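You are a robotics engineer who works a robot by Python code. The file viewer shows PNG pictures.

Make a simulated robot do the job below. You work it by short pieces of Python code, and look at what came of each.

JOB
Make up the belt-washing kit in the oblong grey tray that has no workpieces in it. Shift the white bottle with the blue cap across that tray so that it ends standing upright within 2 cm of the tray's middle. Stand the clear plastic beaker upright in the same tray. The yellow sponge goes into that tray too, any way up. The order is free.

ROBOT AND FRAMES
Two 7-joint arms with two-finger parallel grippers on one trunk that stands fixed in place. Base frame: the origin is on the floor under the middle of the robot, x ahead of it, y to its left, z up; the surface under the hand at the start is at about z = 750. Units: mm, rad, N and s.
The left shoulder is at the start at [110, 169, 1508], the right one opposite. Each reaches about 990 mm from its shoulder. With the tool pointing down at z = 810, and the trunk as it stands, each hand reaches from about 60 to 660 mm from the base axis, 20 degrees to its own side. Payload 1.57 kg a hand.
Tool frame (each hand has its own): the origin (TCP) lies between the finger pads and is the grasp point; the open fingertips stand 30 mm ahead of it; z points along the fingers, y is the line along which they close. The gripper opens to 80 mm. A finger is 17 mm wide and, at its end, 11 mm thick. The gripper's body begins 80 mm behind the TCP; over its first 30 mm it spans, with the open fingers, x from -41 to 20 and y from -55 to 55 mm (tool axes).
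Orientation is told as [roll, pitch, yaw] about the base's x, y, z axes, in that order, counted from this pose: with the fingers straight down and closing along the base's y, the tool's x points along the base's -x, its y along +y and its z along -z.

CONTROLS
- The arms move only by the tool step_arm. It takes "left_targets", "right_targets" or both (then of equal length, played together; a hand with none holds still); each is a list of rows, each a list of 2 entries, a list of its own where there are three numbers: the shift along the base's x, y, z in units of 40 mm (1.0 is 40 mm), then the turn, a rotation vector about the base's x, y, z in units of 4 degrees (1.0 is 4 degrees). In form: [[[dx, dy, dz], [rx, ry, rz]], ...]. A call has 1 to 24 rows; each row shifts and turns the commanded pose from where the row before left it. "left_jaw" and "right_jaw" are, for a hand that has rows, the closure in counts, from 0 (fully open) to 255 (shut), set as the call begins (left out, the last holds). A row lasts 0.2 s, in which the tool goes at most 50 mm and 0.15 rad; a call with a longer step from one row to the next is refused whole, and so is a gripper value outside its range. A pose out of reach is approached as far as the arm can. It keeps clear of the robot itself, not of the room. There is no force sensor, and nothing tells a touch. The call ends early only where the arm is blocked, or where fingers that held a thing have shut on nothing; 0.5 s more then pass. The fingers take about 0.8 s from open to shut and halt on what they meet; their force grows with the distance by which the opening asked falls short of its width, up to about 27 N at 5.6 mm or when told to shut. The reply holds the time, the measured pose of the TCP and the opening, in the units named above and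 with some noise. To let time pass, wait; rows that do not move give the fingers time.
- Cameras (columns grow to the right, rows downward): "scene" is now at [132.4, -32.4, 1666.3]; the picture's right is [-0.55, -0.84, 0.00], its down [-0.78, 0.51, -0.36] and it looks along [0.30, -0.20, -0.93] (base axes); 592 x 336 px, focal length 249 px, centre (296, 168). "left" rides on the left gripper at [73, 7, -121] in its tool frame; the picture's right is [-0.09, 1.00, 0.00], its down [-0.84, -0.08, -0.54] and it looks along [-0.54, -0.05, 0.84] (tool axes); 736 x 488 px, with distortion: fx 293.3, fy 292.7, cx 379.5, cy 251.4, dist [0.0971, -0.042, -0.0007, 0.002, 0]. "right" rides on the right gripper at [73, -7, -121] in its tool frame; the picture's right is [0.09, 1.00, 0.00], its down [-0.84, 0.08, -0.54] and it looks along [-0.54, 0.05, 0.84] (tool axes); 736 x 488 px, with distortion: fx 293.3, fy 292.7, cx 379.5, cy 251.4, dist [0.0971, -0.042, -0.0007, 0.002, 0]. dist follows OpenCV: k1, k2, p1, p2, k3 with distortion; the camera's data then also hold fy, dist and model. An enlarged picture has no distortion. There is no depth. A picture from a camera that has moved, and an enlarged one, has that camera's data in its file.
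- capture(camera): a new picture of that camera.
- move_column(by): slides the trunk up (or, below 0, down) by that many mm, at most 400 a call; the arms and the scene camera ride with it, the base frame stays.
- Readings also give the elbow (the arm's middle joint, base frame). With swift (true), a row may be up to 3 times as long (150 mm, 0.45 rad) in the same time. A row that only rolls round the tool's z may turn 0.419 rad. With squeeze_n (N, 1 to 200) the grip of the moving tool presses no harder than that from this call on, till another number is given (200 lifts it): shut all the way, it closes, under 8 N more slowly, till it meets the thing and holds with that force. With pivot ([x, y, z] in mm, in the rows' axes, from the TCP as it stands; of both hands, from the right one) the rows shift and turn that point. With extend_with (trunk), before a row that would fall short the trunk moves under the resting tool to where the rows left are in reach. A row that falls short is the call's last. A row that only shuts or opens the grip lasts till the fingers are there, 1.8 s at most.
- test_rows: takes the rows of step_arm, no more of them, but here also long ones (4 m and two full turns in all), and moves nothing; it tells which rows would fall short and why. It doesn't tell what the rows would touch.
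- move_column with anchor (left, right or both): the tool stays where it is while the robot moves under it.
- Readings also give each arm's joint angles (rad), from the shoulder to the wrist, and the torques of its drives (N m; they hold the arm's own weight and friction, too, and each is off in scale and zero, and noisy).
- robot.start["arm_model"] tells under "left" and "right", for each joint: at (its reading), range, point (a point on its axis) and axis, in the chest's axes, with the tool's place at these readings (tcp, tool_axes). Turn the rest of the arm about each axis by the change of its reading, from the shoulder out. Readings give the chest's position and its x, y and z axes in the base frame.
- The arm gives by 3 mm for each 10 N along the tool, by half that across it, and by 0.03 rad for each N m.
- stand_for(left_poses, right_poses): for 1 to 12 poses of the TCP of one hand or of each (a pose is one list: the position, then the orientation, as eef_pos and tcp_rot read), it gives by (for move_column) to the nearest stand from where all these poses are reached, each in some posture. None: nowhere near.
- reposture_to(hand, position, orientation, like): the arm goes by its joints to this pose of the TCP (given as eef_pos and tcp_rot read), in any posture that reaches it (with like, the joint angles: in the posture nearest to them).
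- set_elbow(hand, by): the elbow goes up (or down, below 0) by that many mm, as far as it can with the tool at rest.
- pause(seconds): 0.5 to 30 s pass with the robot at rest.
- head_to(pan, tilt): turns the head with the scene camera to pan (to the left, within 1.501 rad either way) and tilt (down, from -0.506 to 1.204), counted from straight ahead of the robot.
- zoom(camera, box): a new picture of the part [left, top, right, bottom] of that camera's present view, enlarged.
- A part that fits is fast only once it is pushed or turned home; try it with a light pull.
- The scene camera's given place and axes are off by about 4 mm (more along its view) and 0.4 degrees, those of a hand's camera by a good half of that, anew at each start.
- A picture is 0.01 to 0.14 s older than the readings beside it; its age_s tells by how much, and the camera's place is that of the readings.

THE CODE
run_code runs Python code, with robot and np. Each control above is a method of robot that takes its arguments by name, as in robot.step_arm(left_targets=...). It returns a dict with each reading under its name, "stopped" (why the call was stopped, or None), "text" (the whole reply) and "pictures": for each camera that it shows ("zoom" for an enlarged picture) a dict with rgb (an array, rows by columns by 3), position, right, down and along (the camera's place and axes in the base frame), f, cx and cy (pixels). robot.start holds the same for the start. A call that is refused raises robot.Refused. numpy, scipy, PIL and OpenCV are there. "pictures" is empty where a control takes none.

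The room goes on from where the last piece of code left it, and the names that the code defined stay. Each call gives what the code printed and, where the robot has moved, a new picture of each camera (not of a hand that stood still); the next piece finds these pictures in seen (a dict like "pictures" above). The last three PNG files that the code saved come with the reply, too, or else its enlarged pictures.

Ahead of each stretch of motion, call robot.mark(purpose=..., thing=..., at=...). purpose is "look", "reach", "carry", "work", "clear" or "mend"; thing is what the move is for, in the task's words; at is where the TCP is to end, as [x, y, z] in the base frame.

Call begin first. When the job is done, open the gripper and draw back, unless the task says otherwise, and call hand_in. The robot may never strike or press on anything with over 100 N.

Request:
begin()

```text
The code runs in /workdir/runs/start0.
time_s: 0.0
left_eef_pos: [710.3, 67.2, 1092.8]
left_tcp_rot: [0.0, 0.002, -0.001]
left_grip_width: 79.8
left_joint angles: [0.211, 0.522, -0.257, 0.047, -0.002, -0.585, 0.302]
left_joint torques: [-0.32, 14.04, 0.41, 3.41, 0.15, -0.15, -0.04]
left_elbow: [521.5, 127.3, 1361.7]
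right_eef_pos: [491.0, -508.3, 1025.6]
right_tcp_rot: [-0.001, 0.003, -0.001]
right_grip_width: 79.8
right_joint angles: [0.044, 0.253, 0.6, 0.265, 0.874, -0.688, -0.586]
right_joint torques: [0.15, 9.38, 6.81, 2.89, 0.09, -0.03, -0.02]
right_elbow: [328.1, -400.6, 1247.7]
trunk travel left (down, up): [-822.0, 68.0]
chest position: [4.8, -1.8, 1423.1]
chest axes: [[1.0, 0.0, -0.0031], [0.0, 1.0, 0.0009], [0.0031, -0.0009, 1.0]]
head pan, tilt: [-0.578, 1.201]
at 0 s; pictures: scene, right, left
```

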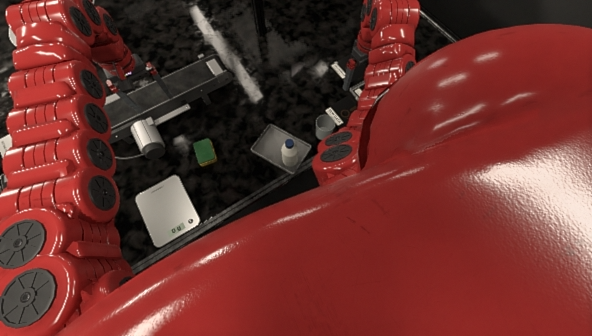

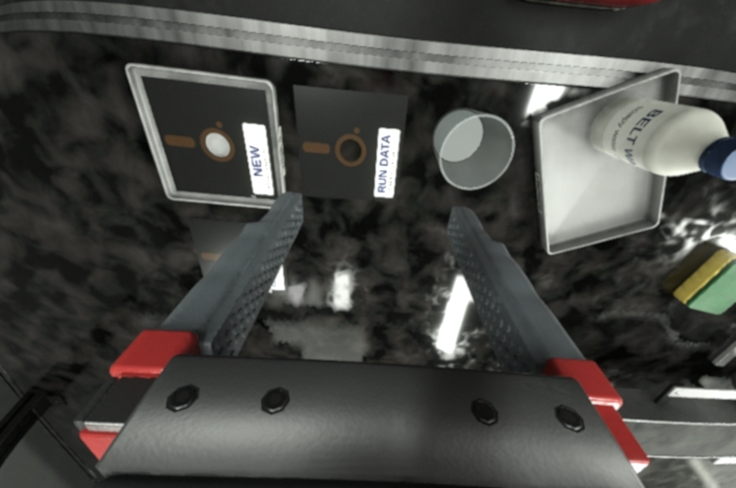

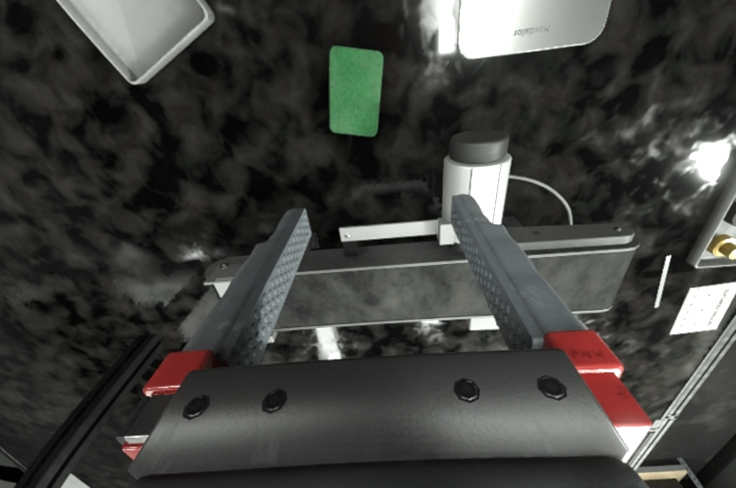

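```python
import numpy as np, cv2
from PIL import Image
S=robot.start
print(S.keys())
for k,p in S['pictures'].items():
    print(k,{a:(b if a!='rgb' else b.shape) for a,b in p.items()})
print(S['arm_model'])
z=robot.zoom(camera='scene',box=[230,95,360,185])
print({a:(b if a!='rgb' else b.shape) for a,b in z['pictures']['zoom'].items()})
Image.fromarray(z['pictures']['zoom']['rgb']).save('a.png')
z2=robot.zoom(camera='right',box=[420,50,736,270])
Image.fromarray(z2['pictures']['zoom']['rgb']).save('b.png')
z3=robot.zoom(camera='scene',box=[170,120,250,180])
Image.fromarray(z3['pictures']['zoom']['rgb']).save('c.png')
```

```text
dict_keys(['stopped', 'text', 'time_s', 'left_eef_pos', 'left_tcp_rot', 'left_grip_width', 'left_joint angles', 'left_joint torques', 'left_elbow', 'right_eef_pos', 'right_tcp_rot', 'right_grip_width', 'right_joint angles', 'right_joint torques', 'right_elbow', 'trunk travel left (down, up)', 'chest position', 'chest axes', 'head pan, tilt', 'pictures', 'arm_model'])
scene {'position': array([ 132.4,  -32.4, 1666.3]), 'right': array([-0.5467, -0.8373,  0.0009]), 'down': array([-0.7815,  0.5099, -0.3594]), 'along': array([ 0.3005, -0.1973, -0.9332]), 'f': 248.6, 'cx': 296.0, 'cy': 168.0, 'age_s': 0.068, 'rgb': (336, 592, 3)}
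right {'position': array([ 418.5, -514.9, 1148.8]), 'right': array([-0.0932,  0.9957,  0.0011]), 'down': array([0.8372, 0.0778, 0.5414]), 'along': array([ 0.5389,  0.0514, -0.8407]), 'f': 293.3, 'cx': 379.5, 'cy': 251.4, 'fy': 292.7, 'dist': array([ 0.0971, -0.042 , -0.0007,  0.002 ,  0.    ]), 'model': 'radial', 'age_s': 0.086, 'rgb': (488, 736, 3)}
left {'position': array([ 638.2,   74.2, 1213.7]), 'right': array([ 0.0925,  0.9957, -0.0014]), 'down': array([ 0.8371, -0.077 ,  0.5417]), 'along': array([ 0.5392, -0.0513, -0.8406]), 'f': 293.3, 'cx': 379.5, 'cy': 251.4, 'fy': 292.7, 'dist': array([ 0.0971, -0.042 , -0.0007,  0.002 ,  0.    ]), 'model': 'radial', 'age_s': 0.081, 'rgb': (488, 736, 3)}
{'left': {'at': [0.21049, 0.52185, -0.25587, 0.04765, -0.00227, -0.58486, 0.30159], 'range': [[-2.46091, 2.46091], [-0.41888, 0.64577], [-0.62832, 0.62832], [-0.29671, 0.64577], [-2.86234, 2.86234], [-0.68068, 0.68068], [-3.00197, 3.00197]], 'point': [[105.3, 170.7, 85.7], [182.5, 187.0, -77.9], [296.3, 196.4, -78.2], [515.4, 128.3, -62.1], [569.5, 111.5, -51.3], [702.0, 70.4, -111.1], [702.3, 70.3, -171.1]], 'axis': [[-0.0031, 0.0009, 1.0], [0.6266, -2.9338, 0.0046], [0.0044, 0.0041, 2.0], [-1.1877, -3.8196, 0.0105], [-0.938, 0.2912, -0.188], [-0.8895, -2.8651, 0.0009], [-0.0052, 0.0019, 1.0]], 'slides': [False, False, False, False, False, False, False], 'tcp': [703.1, 70.0, -326.1], 'tool_axes': [[-1.0, -0.0006, -0.0052], [-0.0006, 1.0, -0.0019], [0.0052, -0.0019, -1.0]]}, 'right': {'at': [0.04363, 0.25307, 0.60022, 0.26529, 0.87511, -0.68749, -0.58643], 'range': [[-2.46091, 2.46091], [-0.41888, 0.64577], [-0.62832, 0.62832], [-0.29671, 0.64577], [-2.86234, 2.86234], [-0.68068, 0.68068], [-3.00197, 3.00197]], 'point': [[105.3, -168.0, 86.1], [148.2, -170.0, -104.9], [219.3,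 -205.7, -180.9], [323.4, -399.8, -174.9], [365.6, -427.8, -147.5], [483.3, -505.9, -176.9], [483.6, -505.9, -236.9]], 'axis': [[0.0031, -0.0009, -1.0], [-0.1308, -2.9971, 0.0023], [-1.4447, 0.062, -1.3817], [-2.6366, -1.3319, 2.6971], [0.7326, -0.4869, 0.4756], [-1.6587, -2.4997, -0.0045], [0.0044, -0.0011, -1.0]], 'slides': [False, False, False, False, False, False, False], 'tcp': [484.3, -506.1, -391.9], 'tool_axes': [[-1.0, -0.0007, -0.0044], [-0.0007, 1.0, -0.0011], [0.0044, -0.0011, -1.0]]}}
{'position': array([ 132.4,  -32.4, 1666.3]), 'right': array([-0.5467, -0.8373,  0.0009]), 'down': array([-0.7815,  0.5099, -0.3594]), 'along': array([ 0.3005, -0.1973, -0.9332]), 'f': 928.2, 'cx': 299.7, 'cy': 272.5, 'age_s': 0.068, 'rgb': (336, 592, 3)}
at 0 s; pictures: a.png, b.png, c.png
```

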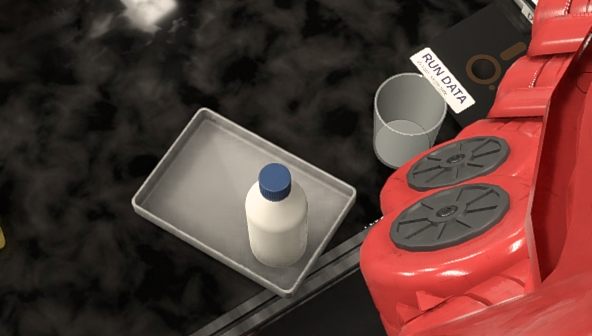

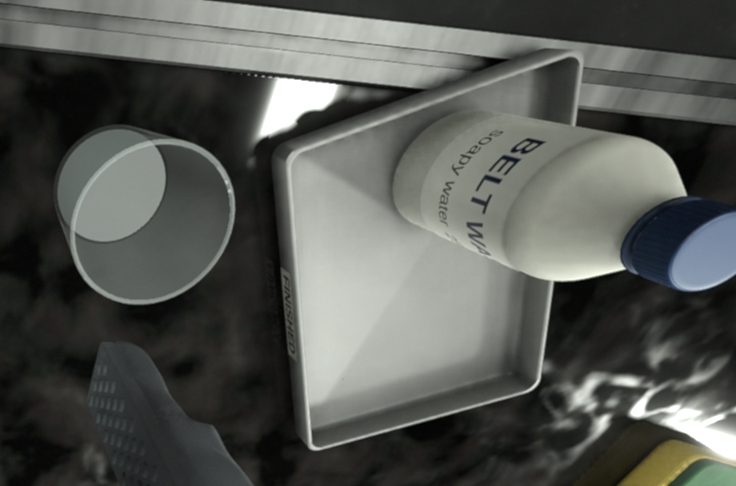

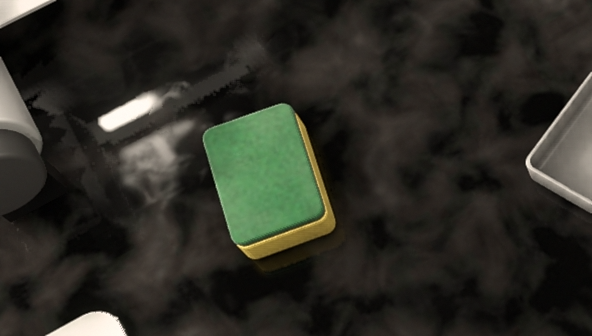

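```python
def ray(p,u,v):
    fx=p['f'];fy=p.get('fy',fx)
    if 'dist' in p and p['dist'] is not None:
        K=np.array([[fx,0,p['cx']],[0,fy,p['cy']],[0,0,1.]])
        x,y=cv2.undistortPointsIter(np.array([[[u,v]]],float),K,np.array(p['dist'],float),None,None,(3,100,1e-9))[0,0]
    else:
        x=(u-p['cx'])/fx;y=(v-p['cy'])/fy
    d=np.array(p['along'])+x*np.array(p['right'])+y*np.array(p['down'])
    return np.array(p['position'],float),d/np.linalg.norm(d)
def onz(p,u,v,z):
    o,d=ray(p,u,v);return o+d*(z-o[2])/d[2]
def proj(p,P):
    P=np.atleast_2d(np.array(P,float))-p['position']
    x=P@p['right']/(P@p['along']);y=P@p['down']/(P@p['along'])
    if 'dist' in p and p['dist'] is not None:
        k1,k2,p1,p2,k3=p['dist'];r2=x*x+y*y;c=1+k1*r2+k2*r2**2+k3*r2**3
        x,y=x*c+2*p1*x*y+p2*(r2+2*x*x),y*c+p1*(r2+2*y*y)+2*p2*x*y
    return np.stack([p['f']*x+p['cx'],p.get('fy',p['f'])*y+p['cy']],1)
def tri(*obs):
    A=np.zeros((3,3));b=np.zeros(3);R=[]
    for p,u,v in obs:
        o,d=ray(p,u,v);M=np.eye(3)-np.outer(d,d);A+=M;b+=M@o;R.append((o,M))
    X=np.linalg.solve(A,b)
    return X.round(1),[round(float(np.linalg.norm(M@(X-o))),1) for o,M in R]
def Z(cam,box):
    return robot.zoom(camera=cam,box=box)['pictures']['zoom']
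def save(p,name,s=2,grid=50,gamma=1.0,pts=None):
    im=p['rgb'] if isinstance(p,dict) else p
    im=(255*(im/255.)**gamma).astype(np.uint8)
    im=cv2.resize(im,None,fx=s,fy=s,interpolation=cv2.INTER_CUBIC)
    if grid:
        for x in range(0,im.shape[1]//s,grid):
            cv2.line(im,(x*s,0),(x*s,8),(255,255,0),1);cv2.putText(im,str(x),(x*s+2,20),0,0.4,(255,255,0),1)
        for y in range(0,im.shape[0]//s,grid):
            cv2.line(im,(0,y*s),(8,y*s),(255,255,0),1);cv2.putText(im,str(y),(10,y*s+4),0,0.4,(255,255,0),1)
    if pts is not None:
        for u,v in pts:
            if abs(u)<5000 and abs(v)<5000: cv2.circle(im,(int(round(u*s)),int(round(v*s))),1,(255,0,255),-1)
    Image.fromarray(im).save(name)
sT=Z('scene',[235,115,345,177]);rT=Z('right',[500,55,736,265]);lT=Z('left',[40,0,400,200])
P0=S['pictures']
for p in (sT,rT,lT): print(p['f'],p['cx'],p['cy'],p['position'],p['rgb'].shape)
save(sT,'a.png');save(rT,'b.png');save(lT,'c.png')
```

```text
1338.1 328.3 286.4 [ 132.4  -32.4 1666.3] (336, 592, 3)
707.1 -180.3 454.0 [ 418.5 -514.9 1148.8] (486, 736, 3)
611.3 693.4 549.9 [ 638.2   74.2 1213.7] (486, 736, 3)
at 0 s; pictures: a.png, b.png, c.png
```

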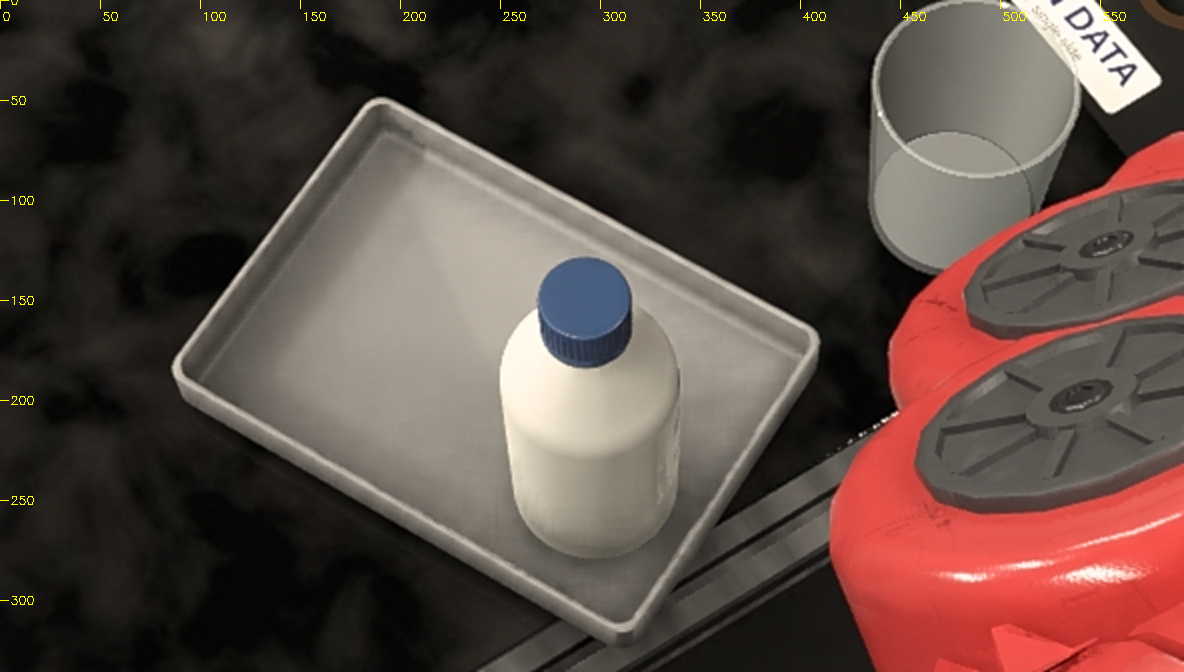

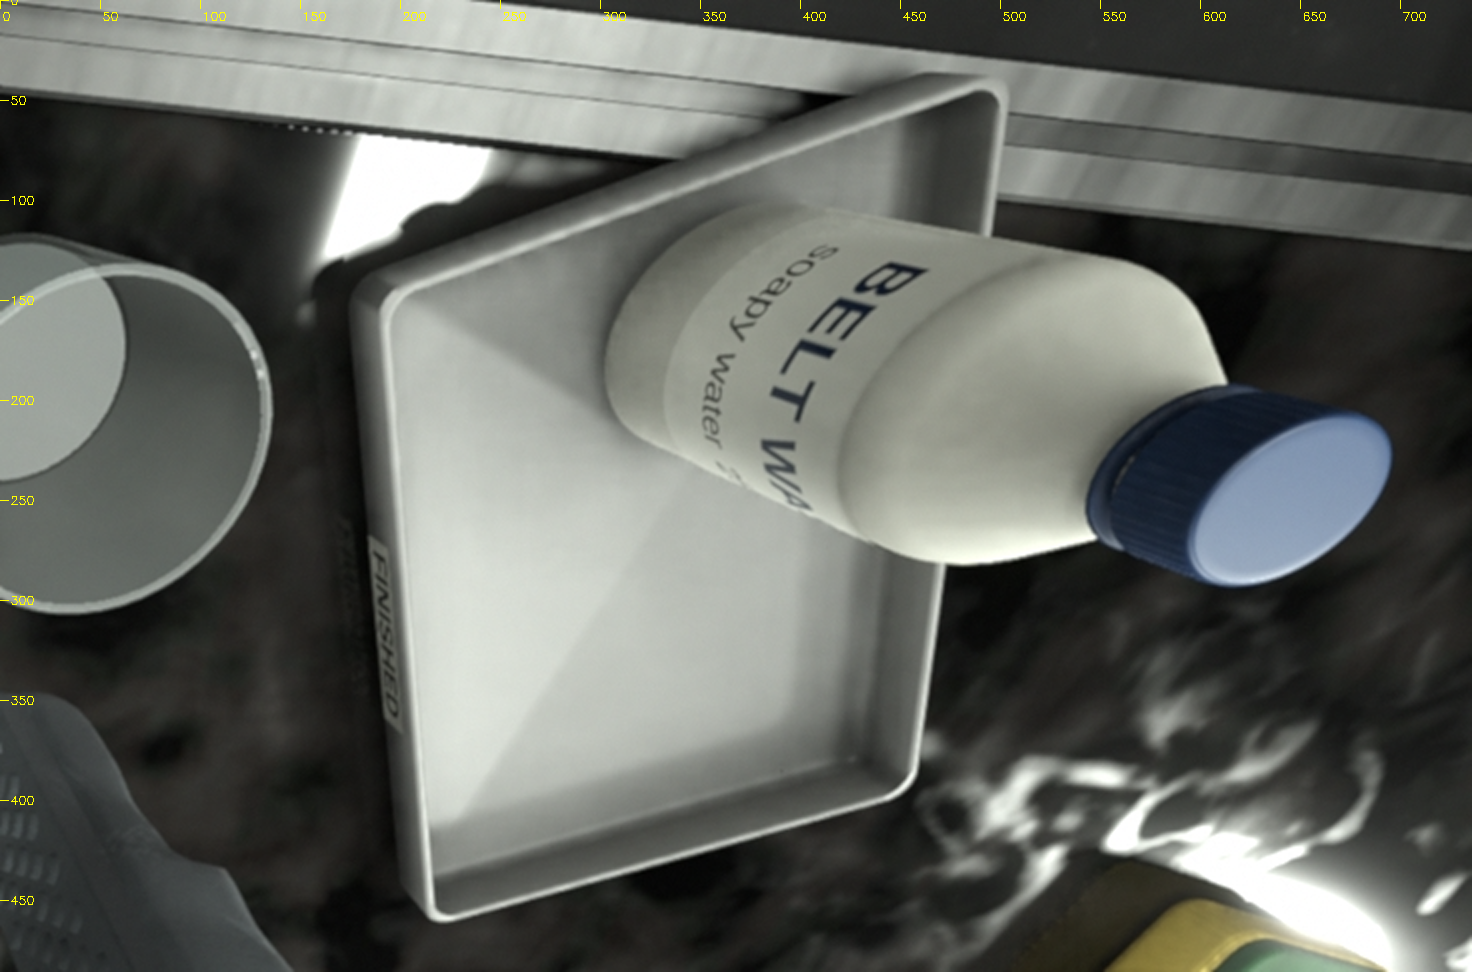

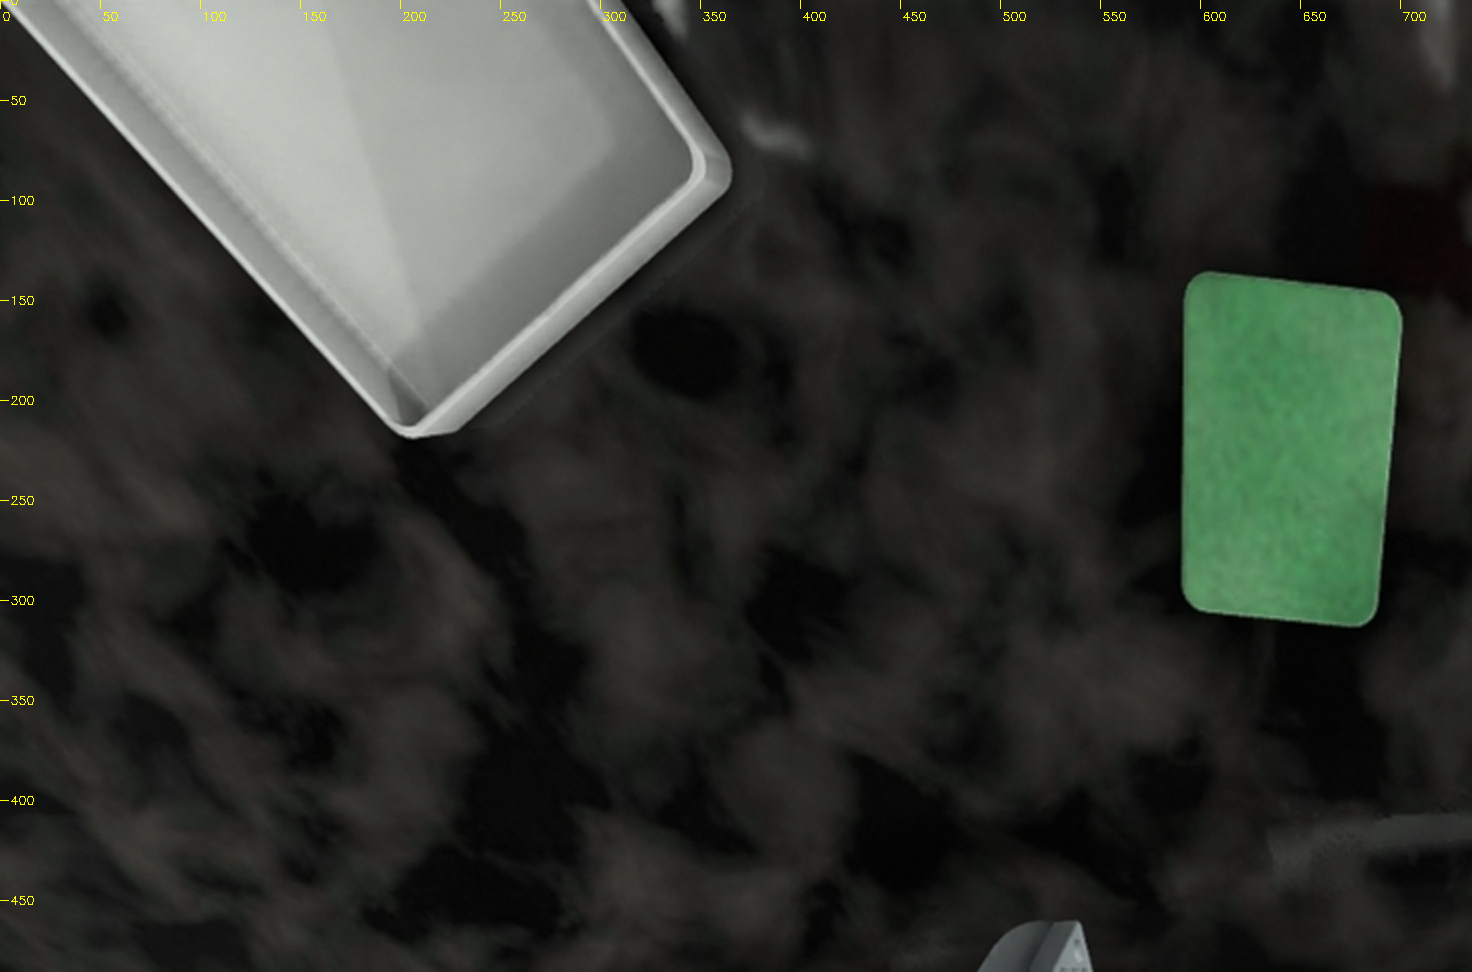

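```python
print('A',tri((sT,190,51),(rT,217.5,457.5),(lT,204,216)))
print('B',tri((sT,89,185),(rT,455,394),(lT,349,86)))
print('C',tri((sT,312,314),(rT,497,46)))
print('D',tri((sT,407,170),(rT,196,149)))
print('cap',tri((sT,292.5,149),(rT,645,250)))
sB=Z('scene',[295,105,355,145]);rB=Z('right',[410,90,550,200]);sS=Z('scene',[170,120,250,180]);rS=Z('right',[636,230,736,330])
save(sB,'a.png');save(rB,'b.png');save(sS,'c.png')
```

```text
A (array([ 640.7, -239. ,  771.5]), [0.5, 1.0, 0.9])
B (array([ 583.4, -118.3,  774.3]), [1.2, 2.5, 3.4])
C (array([ 408.3, -200.5,  772.1]), [0.8, 0.8])
D (array([ 464.9, -321.5,  770.8]), [1.4, 1.4])
cap (array([ 465.7, -225. ,  907.2]), [1.4, 1.4])
at 0 s; pictures: a.png, b.png, c.png
```

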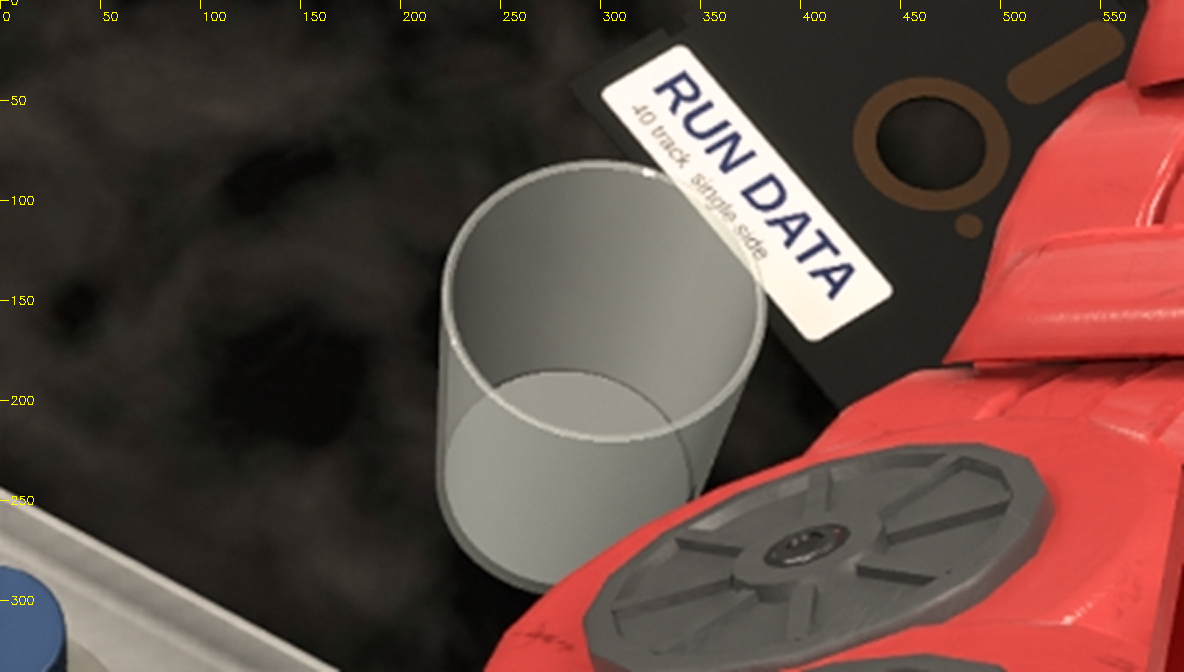

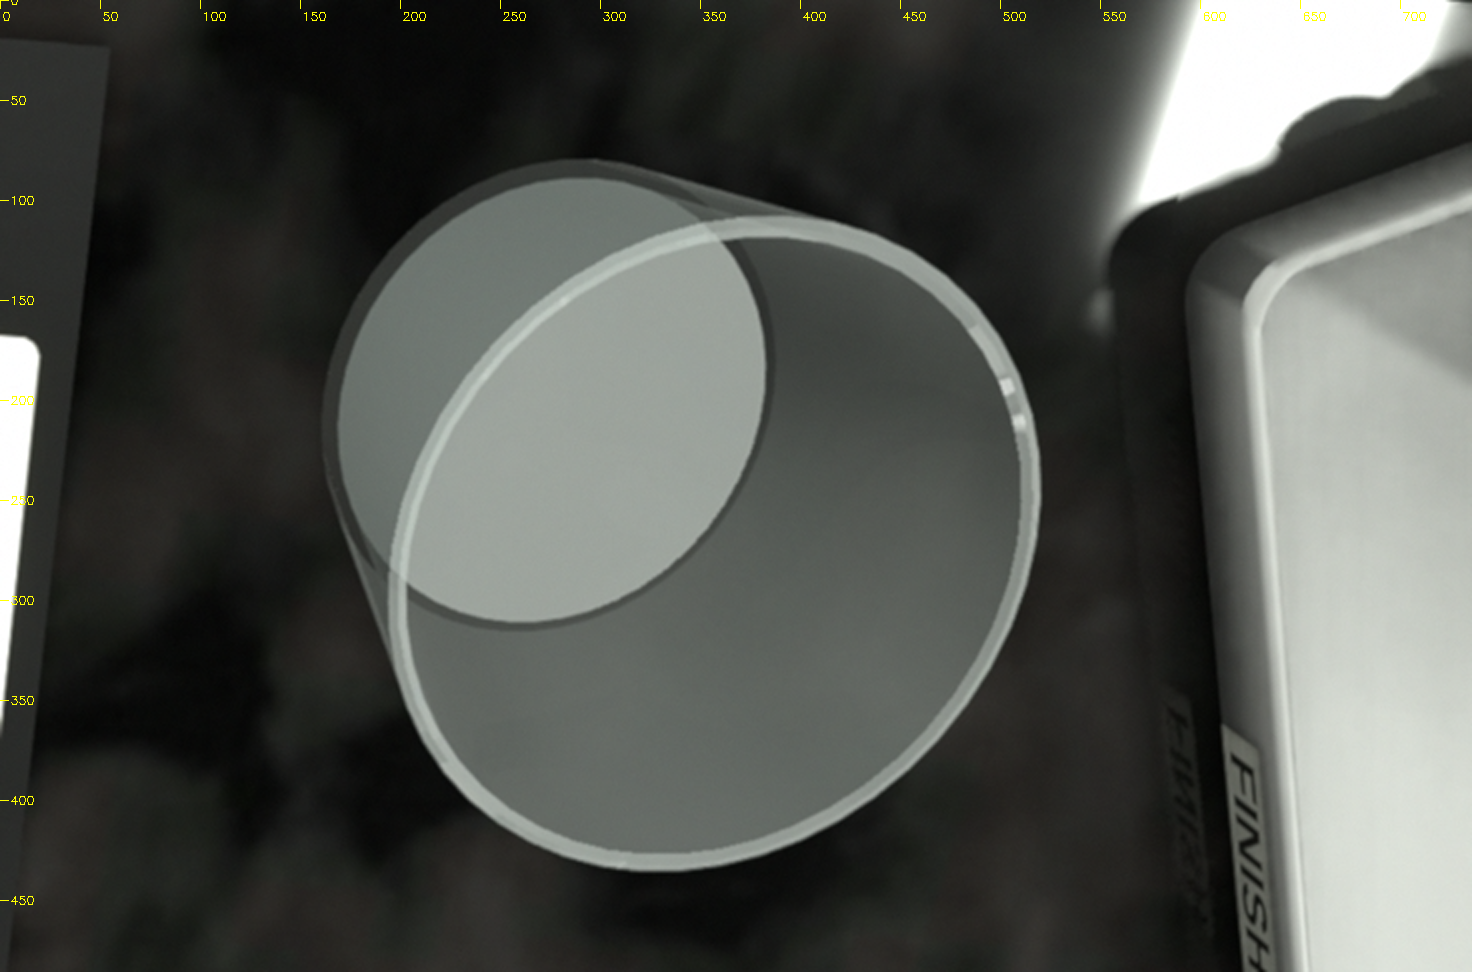

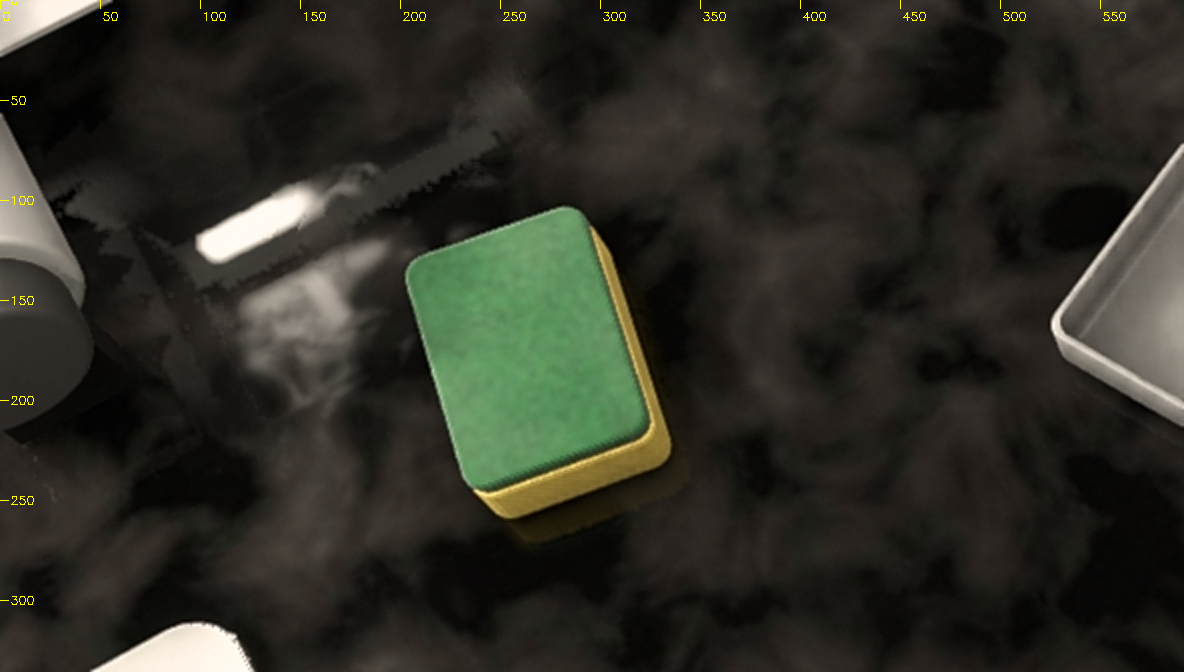

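```python
from scipy.optimize import least_squares
def fitcirc(obs,x0,fixz=None):
    def res(x):
        z=x[2] if fixz is None else fixz
        r=[]
        for p,pts in obs:
            for u,v in pts:
                P=onz(p,u,v,z);r.append(np.hypot(P[0]-x[0],P[1]-x[1])-x[3])
        if fixz is not None:r.append(x[2]-fixz)
        return r
    s=least_squares(res,x0);return s.x.round(1),np.abs(s.fun).max().round(2)
h=lambda L:[(a/2,b/2) for a,b in L]
rim=[(sB,h([(600,159),(441,295),(610,443),(767,305),(490,196),(497,405),(720,405)])),(rB,h([(770,215),(1041,490),(665,871),(388,610),(560,293),(930,267),(900,770),(470,797)]))]
print('rim',fitcirc(rim,[480,-400,830,37]))
bot=[(sB,h([(560,372),(444,480),(690,480),(500,568),(640,399)])),(rB,h([(580,178),(338,430),(525,622),(766,365),(420,252),(690,545)]))]
print('bottom inner',fitcirc(bot,[480,-400,755,30]))
print('bottom outer',fitcirc([(rB,h([(580,158),(322,430),(525,631),(775,365),(410,235),(695,553)]))],[480,-400,750,30],750))
# sponge top corners (extrapolated)
for n,a,b in [('far-right',(291,99.5),(590,304)),('far-left',(200.5,131),(688,315)),('near-left',(235,249),(702,146.5)),('near-right',(327.5,217),(592.5,134))]:
    print(n,tri((sS,*a),(lT,*b)))
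    print('   ',onz(lT,*b,780).round(1),onz(sS,*a,780).round(1))
print(onz(sS,339,231,750),onz(sS,248,263,750))
cap=[(sT,h([(585,257),(538,298),(631,298),(585,339),(552,269),(618,327)])),(rT,h([(1335,417),(1390,460),(1240,583),(1194,540),(1260,446),(1335,550)]))]
print('cap',fitcirc(cap,[465,-225,907,15]))
# label corners on the floppy: table height
print(onz(sB,300,45,750),onz(sB,406,173,750))
rF=Z('right',[340,100,460,210]);save(rF,'a.png');save(rS,'b.png')
```

```text
rim (array([ 493.2, -406.8,  833.8,   37.4]), np.float64(1.43))
bottom inner (array([ 493.2, -406.9,  749.1,   30.4]), np.float64(0.9))
bottom outer (array([ 492.1, -407.7,  750. ,   32.2]), np.float64(0.3))
far-right (array([ 7.130e+02, -7.000e-01,  7.867e+02]), [1.4, 1.4])
    [714.8  -3.2 780. ] [716.7   0.8 780. ]
far-left (array([726.3,  63.4, 784.8]), [1.7, 1.7])
    [727.8  61.6 780. ] [729.   65.6 780. ]
near-left (array([633.4,  81.4, 780.5]), [2.4, 2.4])
    [633.9  79.1 780. ] [633.2  83.8 780. ]
near-right (array([621.1,  17.8, 779.7]), [2.3, 2.3])
    [621.8  15.6 780. ] [620.1  20.  780. ]
[622.35268468  19.7805174  750.        ] [635.44877752  84.63245118 750.        ]
cap (array([ 466.2, -225. ,  907.1,   14.6]), np.float64(1.9))
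[ 581.90801305 -479.65512832  750.        ] [ 491.06415992 -480.19794089  750.        ]
at 0 s; pictures: a.png, b.png
```

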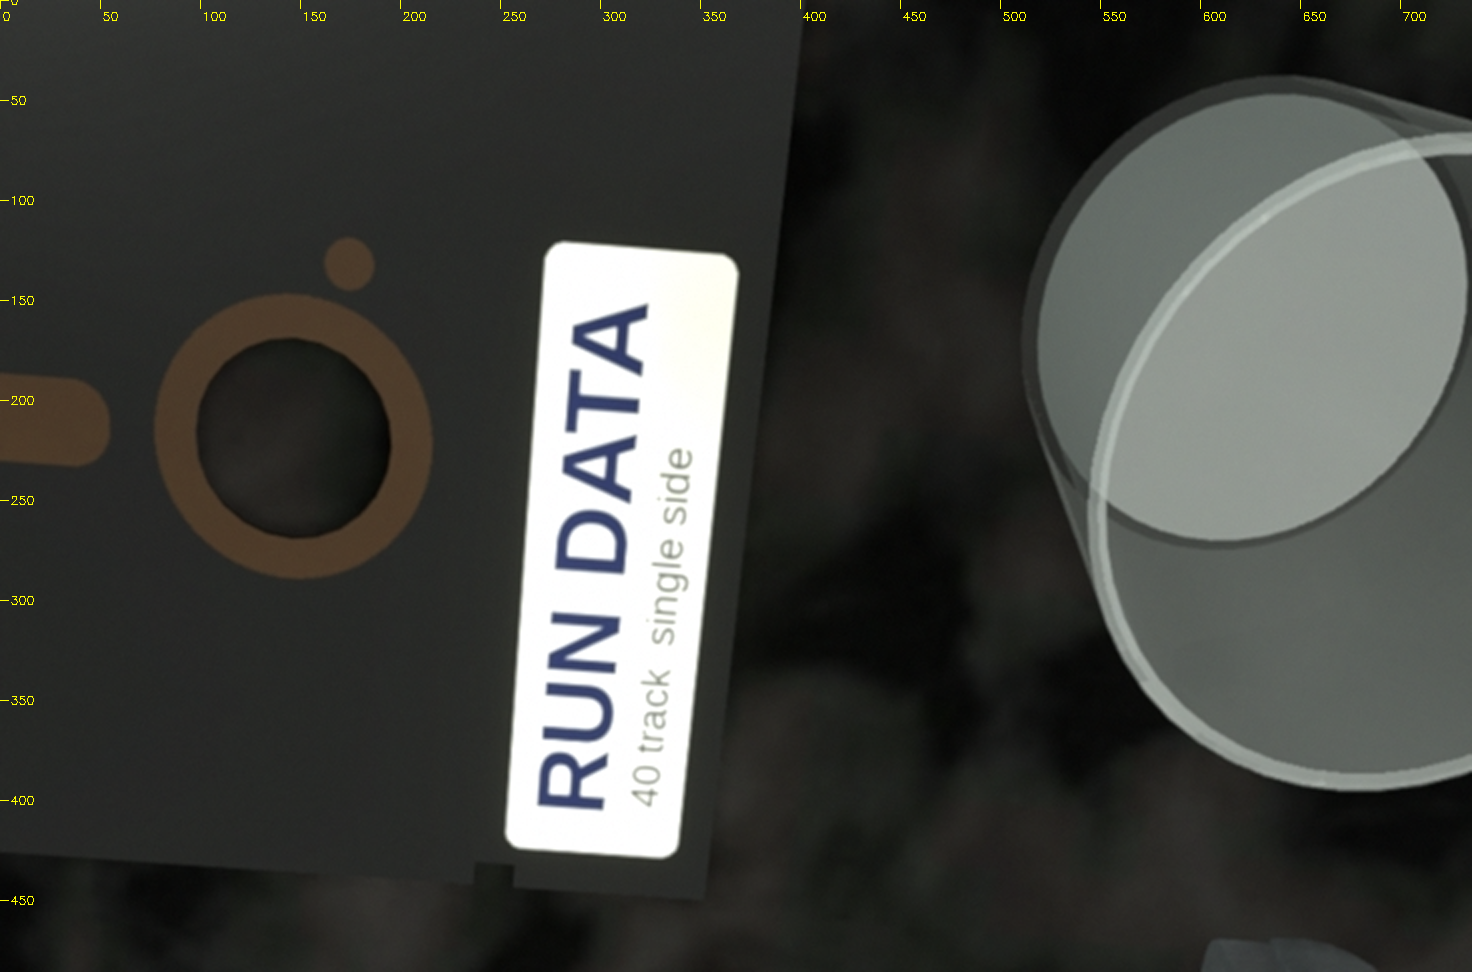

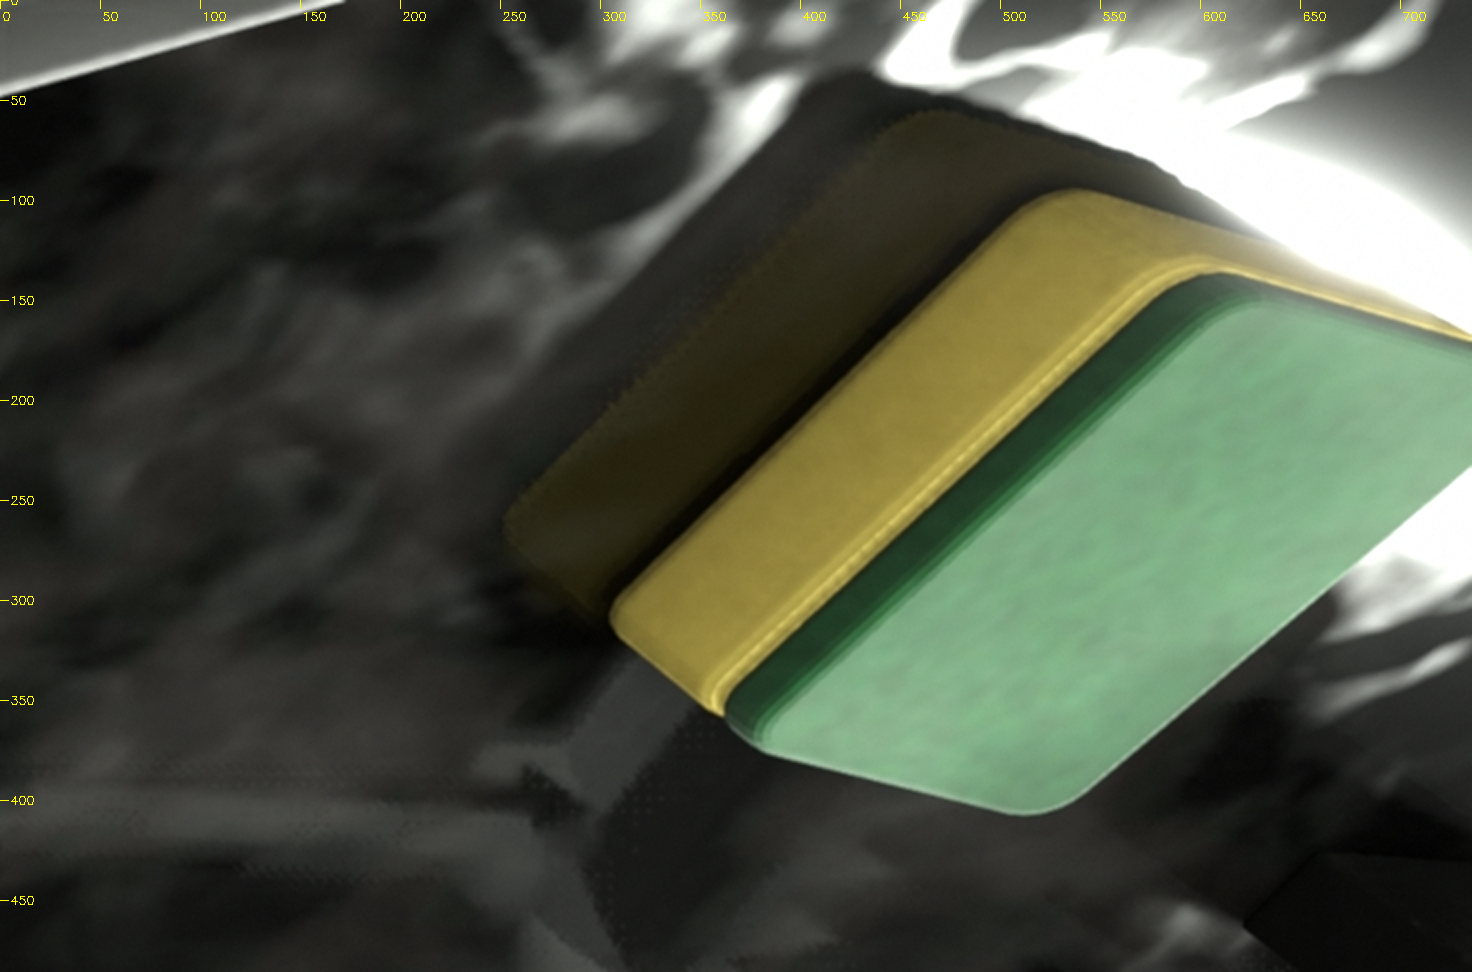

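```python
print('table',tri((sB,466,72),(rF,146.7,219)),tri((sB,484,113),(rF,174.5,132)))
def ortho(p,c,ang,z,w=130,hh=100,s=5,name=None,gamma=1.0,step=10):
    U=np.array([np.cos(ang),np.sin(ang),0]);V=np.array([-np.sin(ang),np.cos(ang),0])
    uu,vv=np.meshgrid(np.arange(-w*s,w*s)/s,-np.arange(-hh*s,hh*s)/s)
    P=np.array([c[0],c[1],z])+uu[...,None]*U+vv[...,None]*V
    q=proj(p,P.reshape(-1,3)).reshape(*uu.shape,2).astype(np.float32)-0.5
    im=cv2.remap(p['rgb'],q[...,0],q[...,1],cv2.INTER_CUBIC)
    raw=im.copy()
    im=(255*(im/255.)**gamma).astype(np.uint8)
    for a in range(-(w//step)*step,w,step):
        for b in range(-(hh//step)*step,hh,step):
            cv2.circle(im,((a+w)*s,(hh-b)*s),3 if a%50==0 and b%50==0 else 1,(255,0,0),-1)
    if name: Image.fromarray(im).save(name)
    return raw
TC=np.array([524.3,-219.8]);TA=np.radians(25.1)
ortho(sT,TC,TA,771.5,name='a.png');ortho(rT,TC,TA,771.5,name='b.png');ortho(rT,TC,TA,749,name='c.png')
r=robot.stand_for(left_poses=[[674,40,796,0,0,-0.197],[582,-193,800,0,0,-1.133],[582,-193,900,0,0,-1.133]],right_poses=[[466,-225,915,0,0,0.44],[466,-225,1000,0,0,0.44],[515,-210,915,0,0,0.44],[493,-407,835,0,0,1.1],[482,-273,838,0,0,1.1],[482,-273,960,0,0,1.1]])
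print(r['text'])
```

```text
table (array([ 522.1, -542.9,  747.9]), [0.9, 0.9]) (array([ 497.4, -535.9,  747.9]), [1.0, 1.0])
by: None
at 0 s; pictures: scene, a.png, b.png, c.png
```

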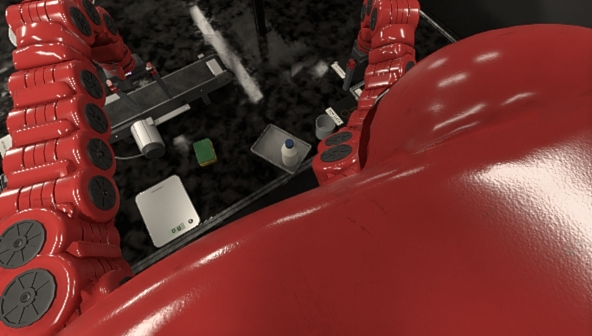

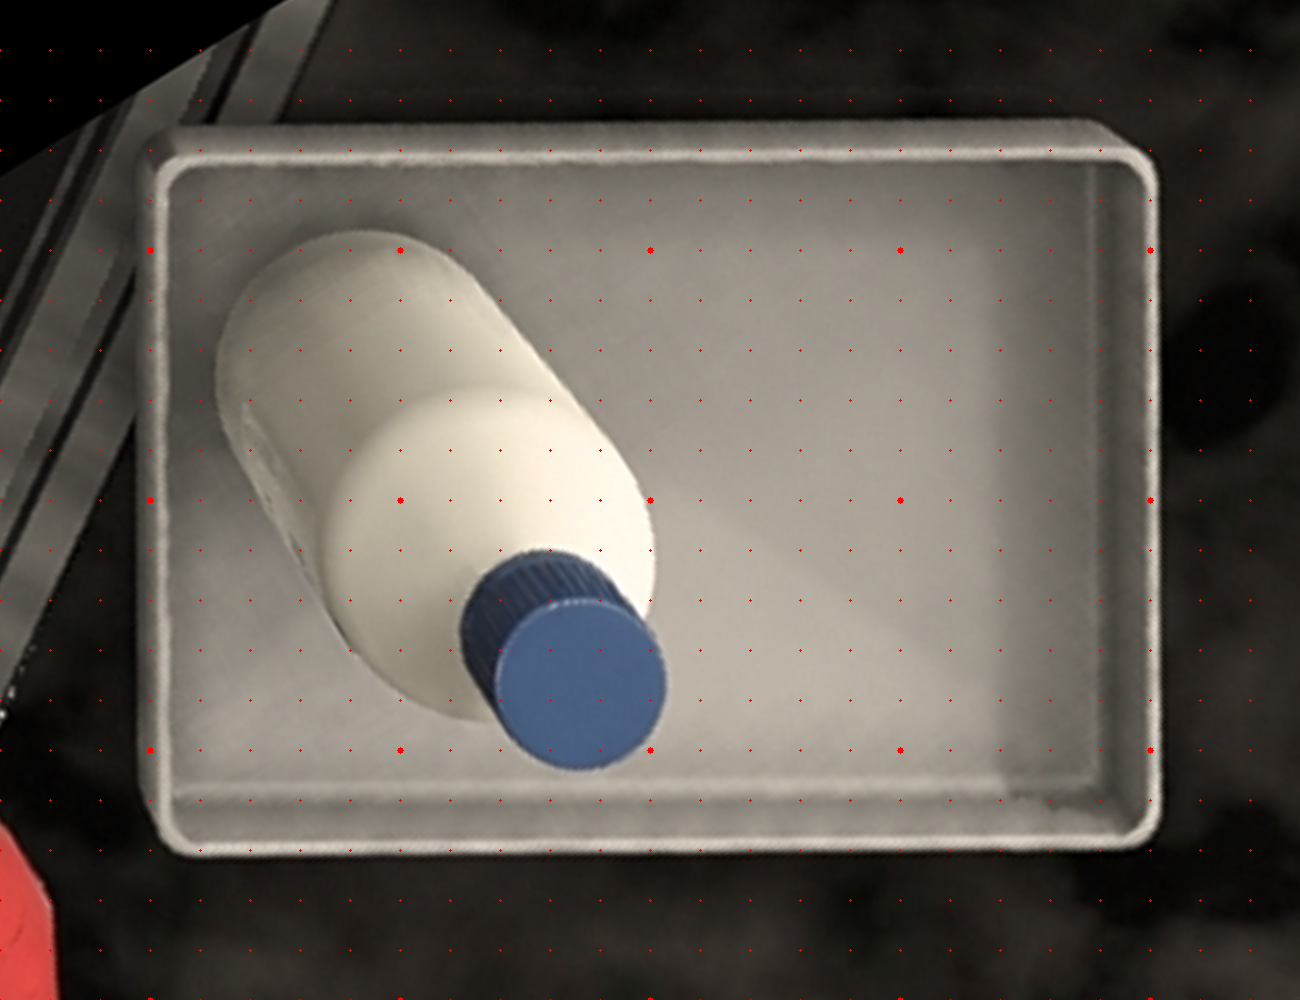

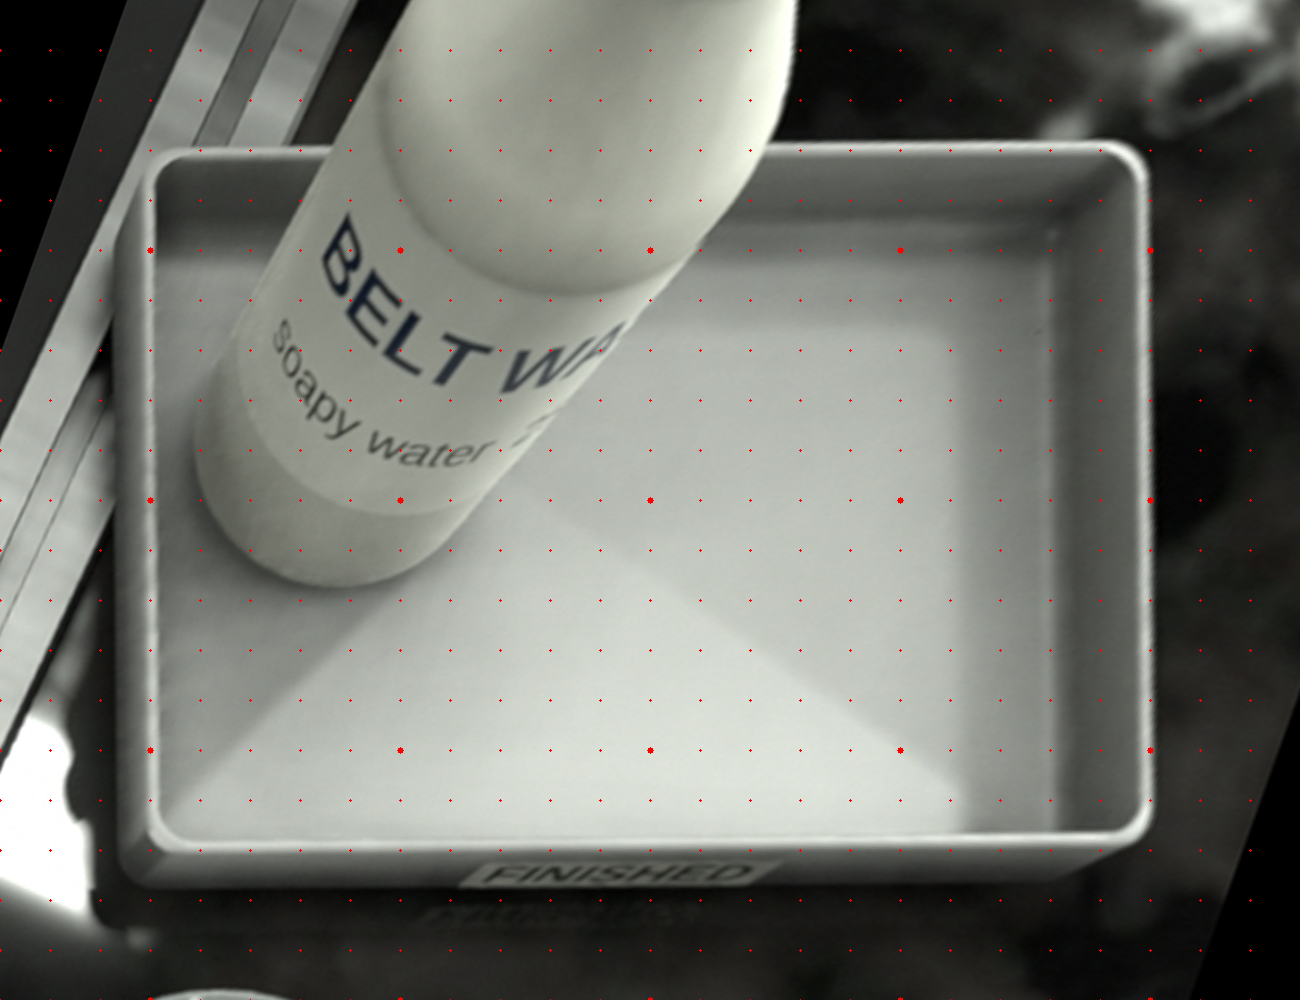

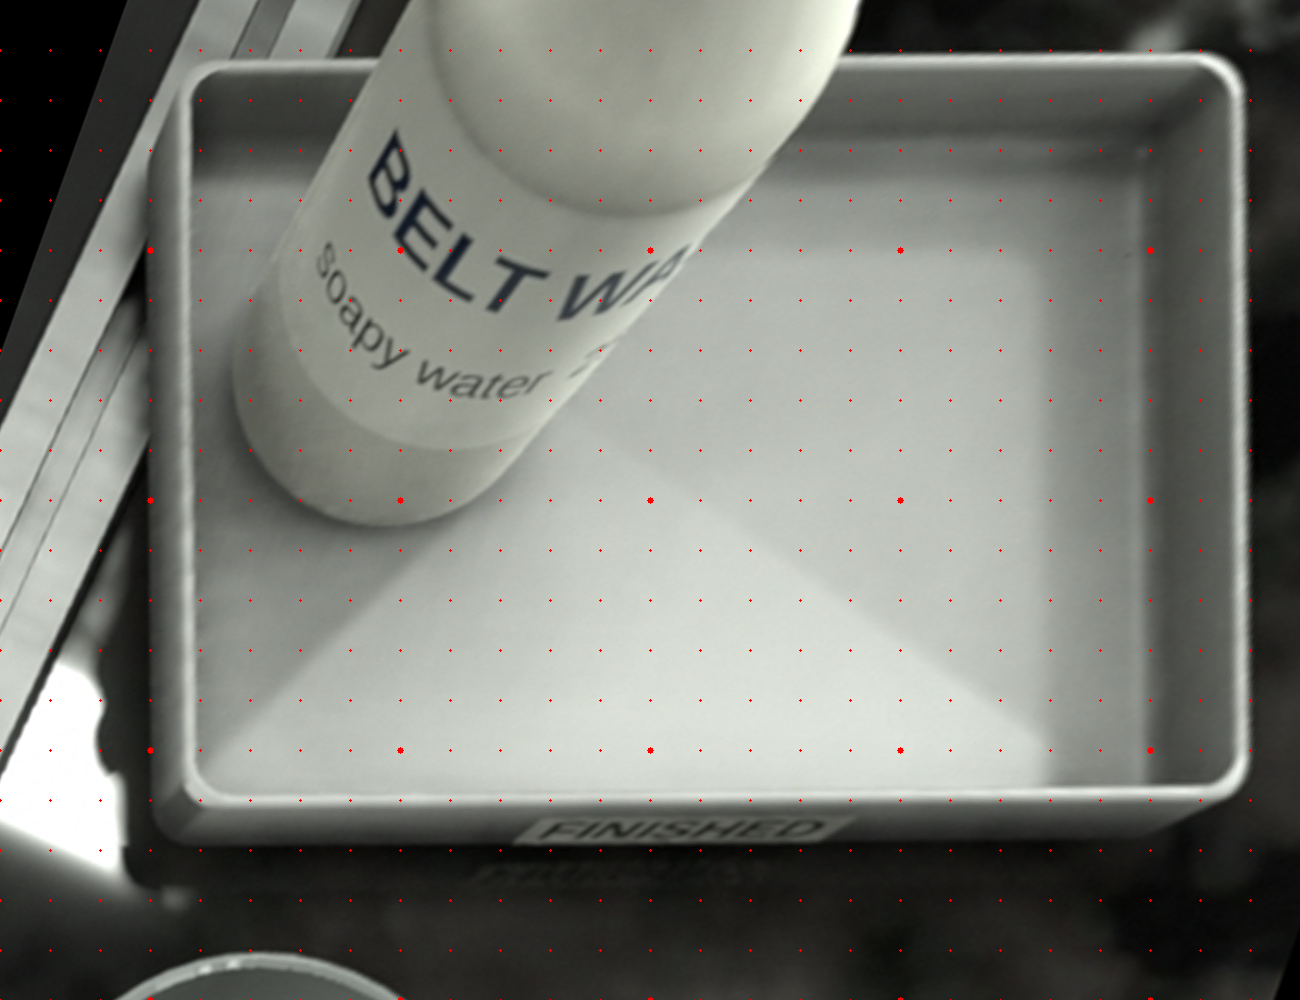

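```python
TA=np.radians(25.6)
for hand,ps in [('left',[[674,40,796,0,0,-0.197],[582,-193,800,0,0,-1.133],[582,-193,900,0,0,-1.133],[466,-225,915,0,0,0]]),('right',[[674,40,796,0,0,-0.197],[582,-193,800,0,0,-1.133],[466,-225,915,0,0,0.44],[466,-225,1000,0,0,0.44],[515,-210,915,0,0,0.44],[493,-407,835,0,0,1.1],[482,-273,838,0,0,1.1],[482,-273,960,0,0,1.1]])]:
    for p in ps:
        r=robot.stand_for(**{hand+'_poses':[p]});print(hand,p,r['text'])
from scipy.spatial.transform import Rotation as Rot
AM=S['arm_model']
def fk(hand,q,chest,axes=None,allp=False):
    m=AM[hand];R=np.eye(3);t=np.zeros(3);pts=[]
    for i in range(7):
        p=np.array(m['point'][i]);pts.append(R@p+t)
        Ri=Rot.from_rotvec(np.array(m['axis'][i])*(q[i]-m['at'][i])).as_matrix()
        t=t+R@(p-Ri@p);R=R@Ri
    A=np.array(S['chest axes'] if axes is None else axes).T
    P=A@(R@np.array(m['tcp'])+t)+chest;RR=A@R@np.array(m['tool_axes']).T
    if allp:return P,RR,[A@p+chest for p in pts]
    return P,RR
print(fk('left',S['left_joint angles'],np.array(S['chest position'])))
print(fk('right',S['right_joint angles'],np.array(S['chest position'])))
```

```text
left [674, 40, 796, 0, 0, -0.197] by: -300.0
left [582, -193, 800, 0, 0, -1.133] by: -400.0
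left [582, -193, 900, 0, 0, -1.133] by: -300.0
left [466, -225, 915, 0, 0, 0] by: -100.0
right [674, 40, 796, 0, 0, -0.197] by: None
right [582, -193, 800, 0, 0, -1.133] by: -100.0
right [466, -225, 915, 0, 0, 0.44] by: 0.0
right [466, -225, 1000, 0, 0, 0.44] by: 0.0
right [515, -210, 915, 0, 0, 0.44] by: 0.0
right [493, -407, 835, 0, 0, 1.1] by: -100.0
right [482, -273, 838, 0, 0, 1.1] by: 0.0
right [482, -273, 960, 0, 0, 1.1] by: 0.0
(array([ 705.99750986,   68.05581312, 1094.59540176]), array([[-1.00001810e+00,  7.88972823e-04, -4.20643698e-04],
       [ 8.01761948e-04,  1.00000204e+00, -2.73227906e-04],
       [ 4.19284778e-04, -2.70438588e-04, -1.00002041e+00]]))
(array([ 487.1785486 , -507.57517618, 1028.93496181]), array([[-1.00001351e+00,  1.10257942e-03, -1.09825049e-03],
       [ 1.10919945e-03,  1.00000022e+00,  9.22075738e-04],
       [ 1.09850052e-03,  9.23937494e-04, -1.00001447e+00]]))
at 0 s; pictures: scene
```

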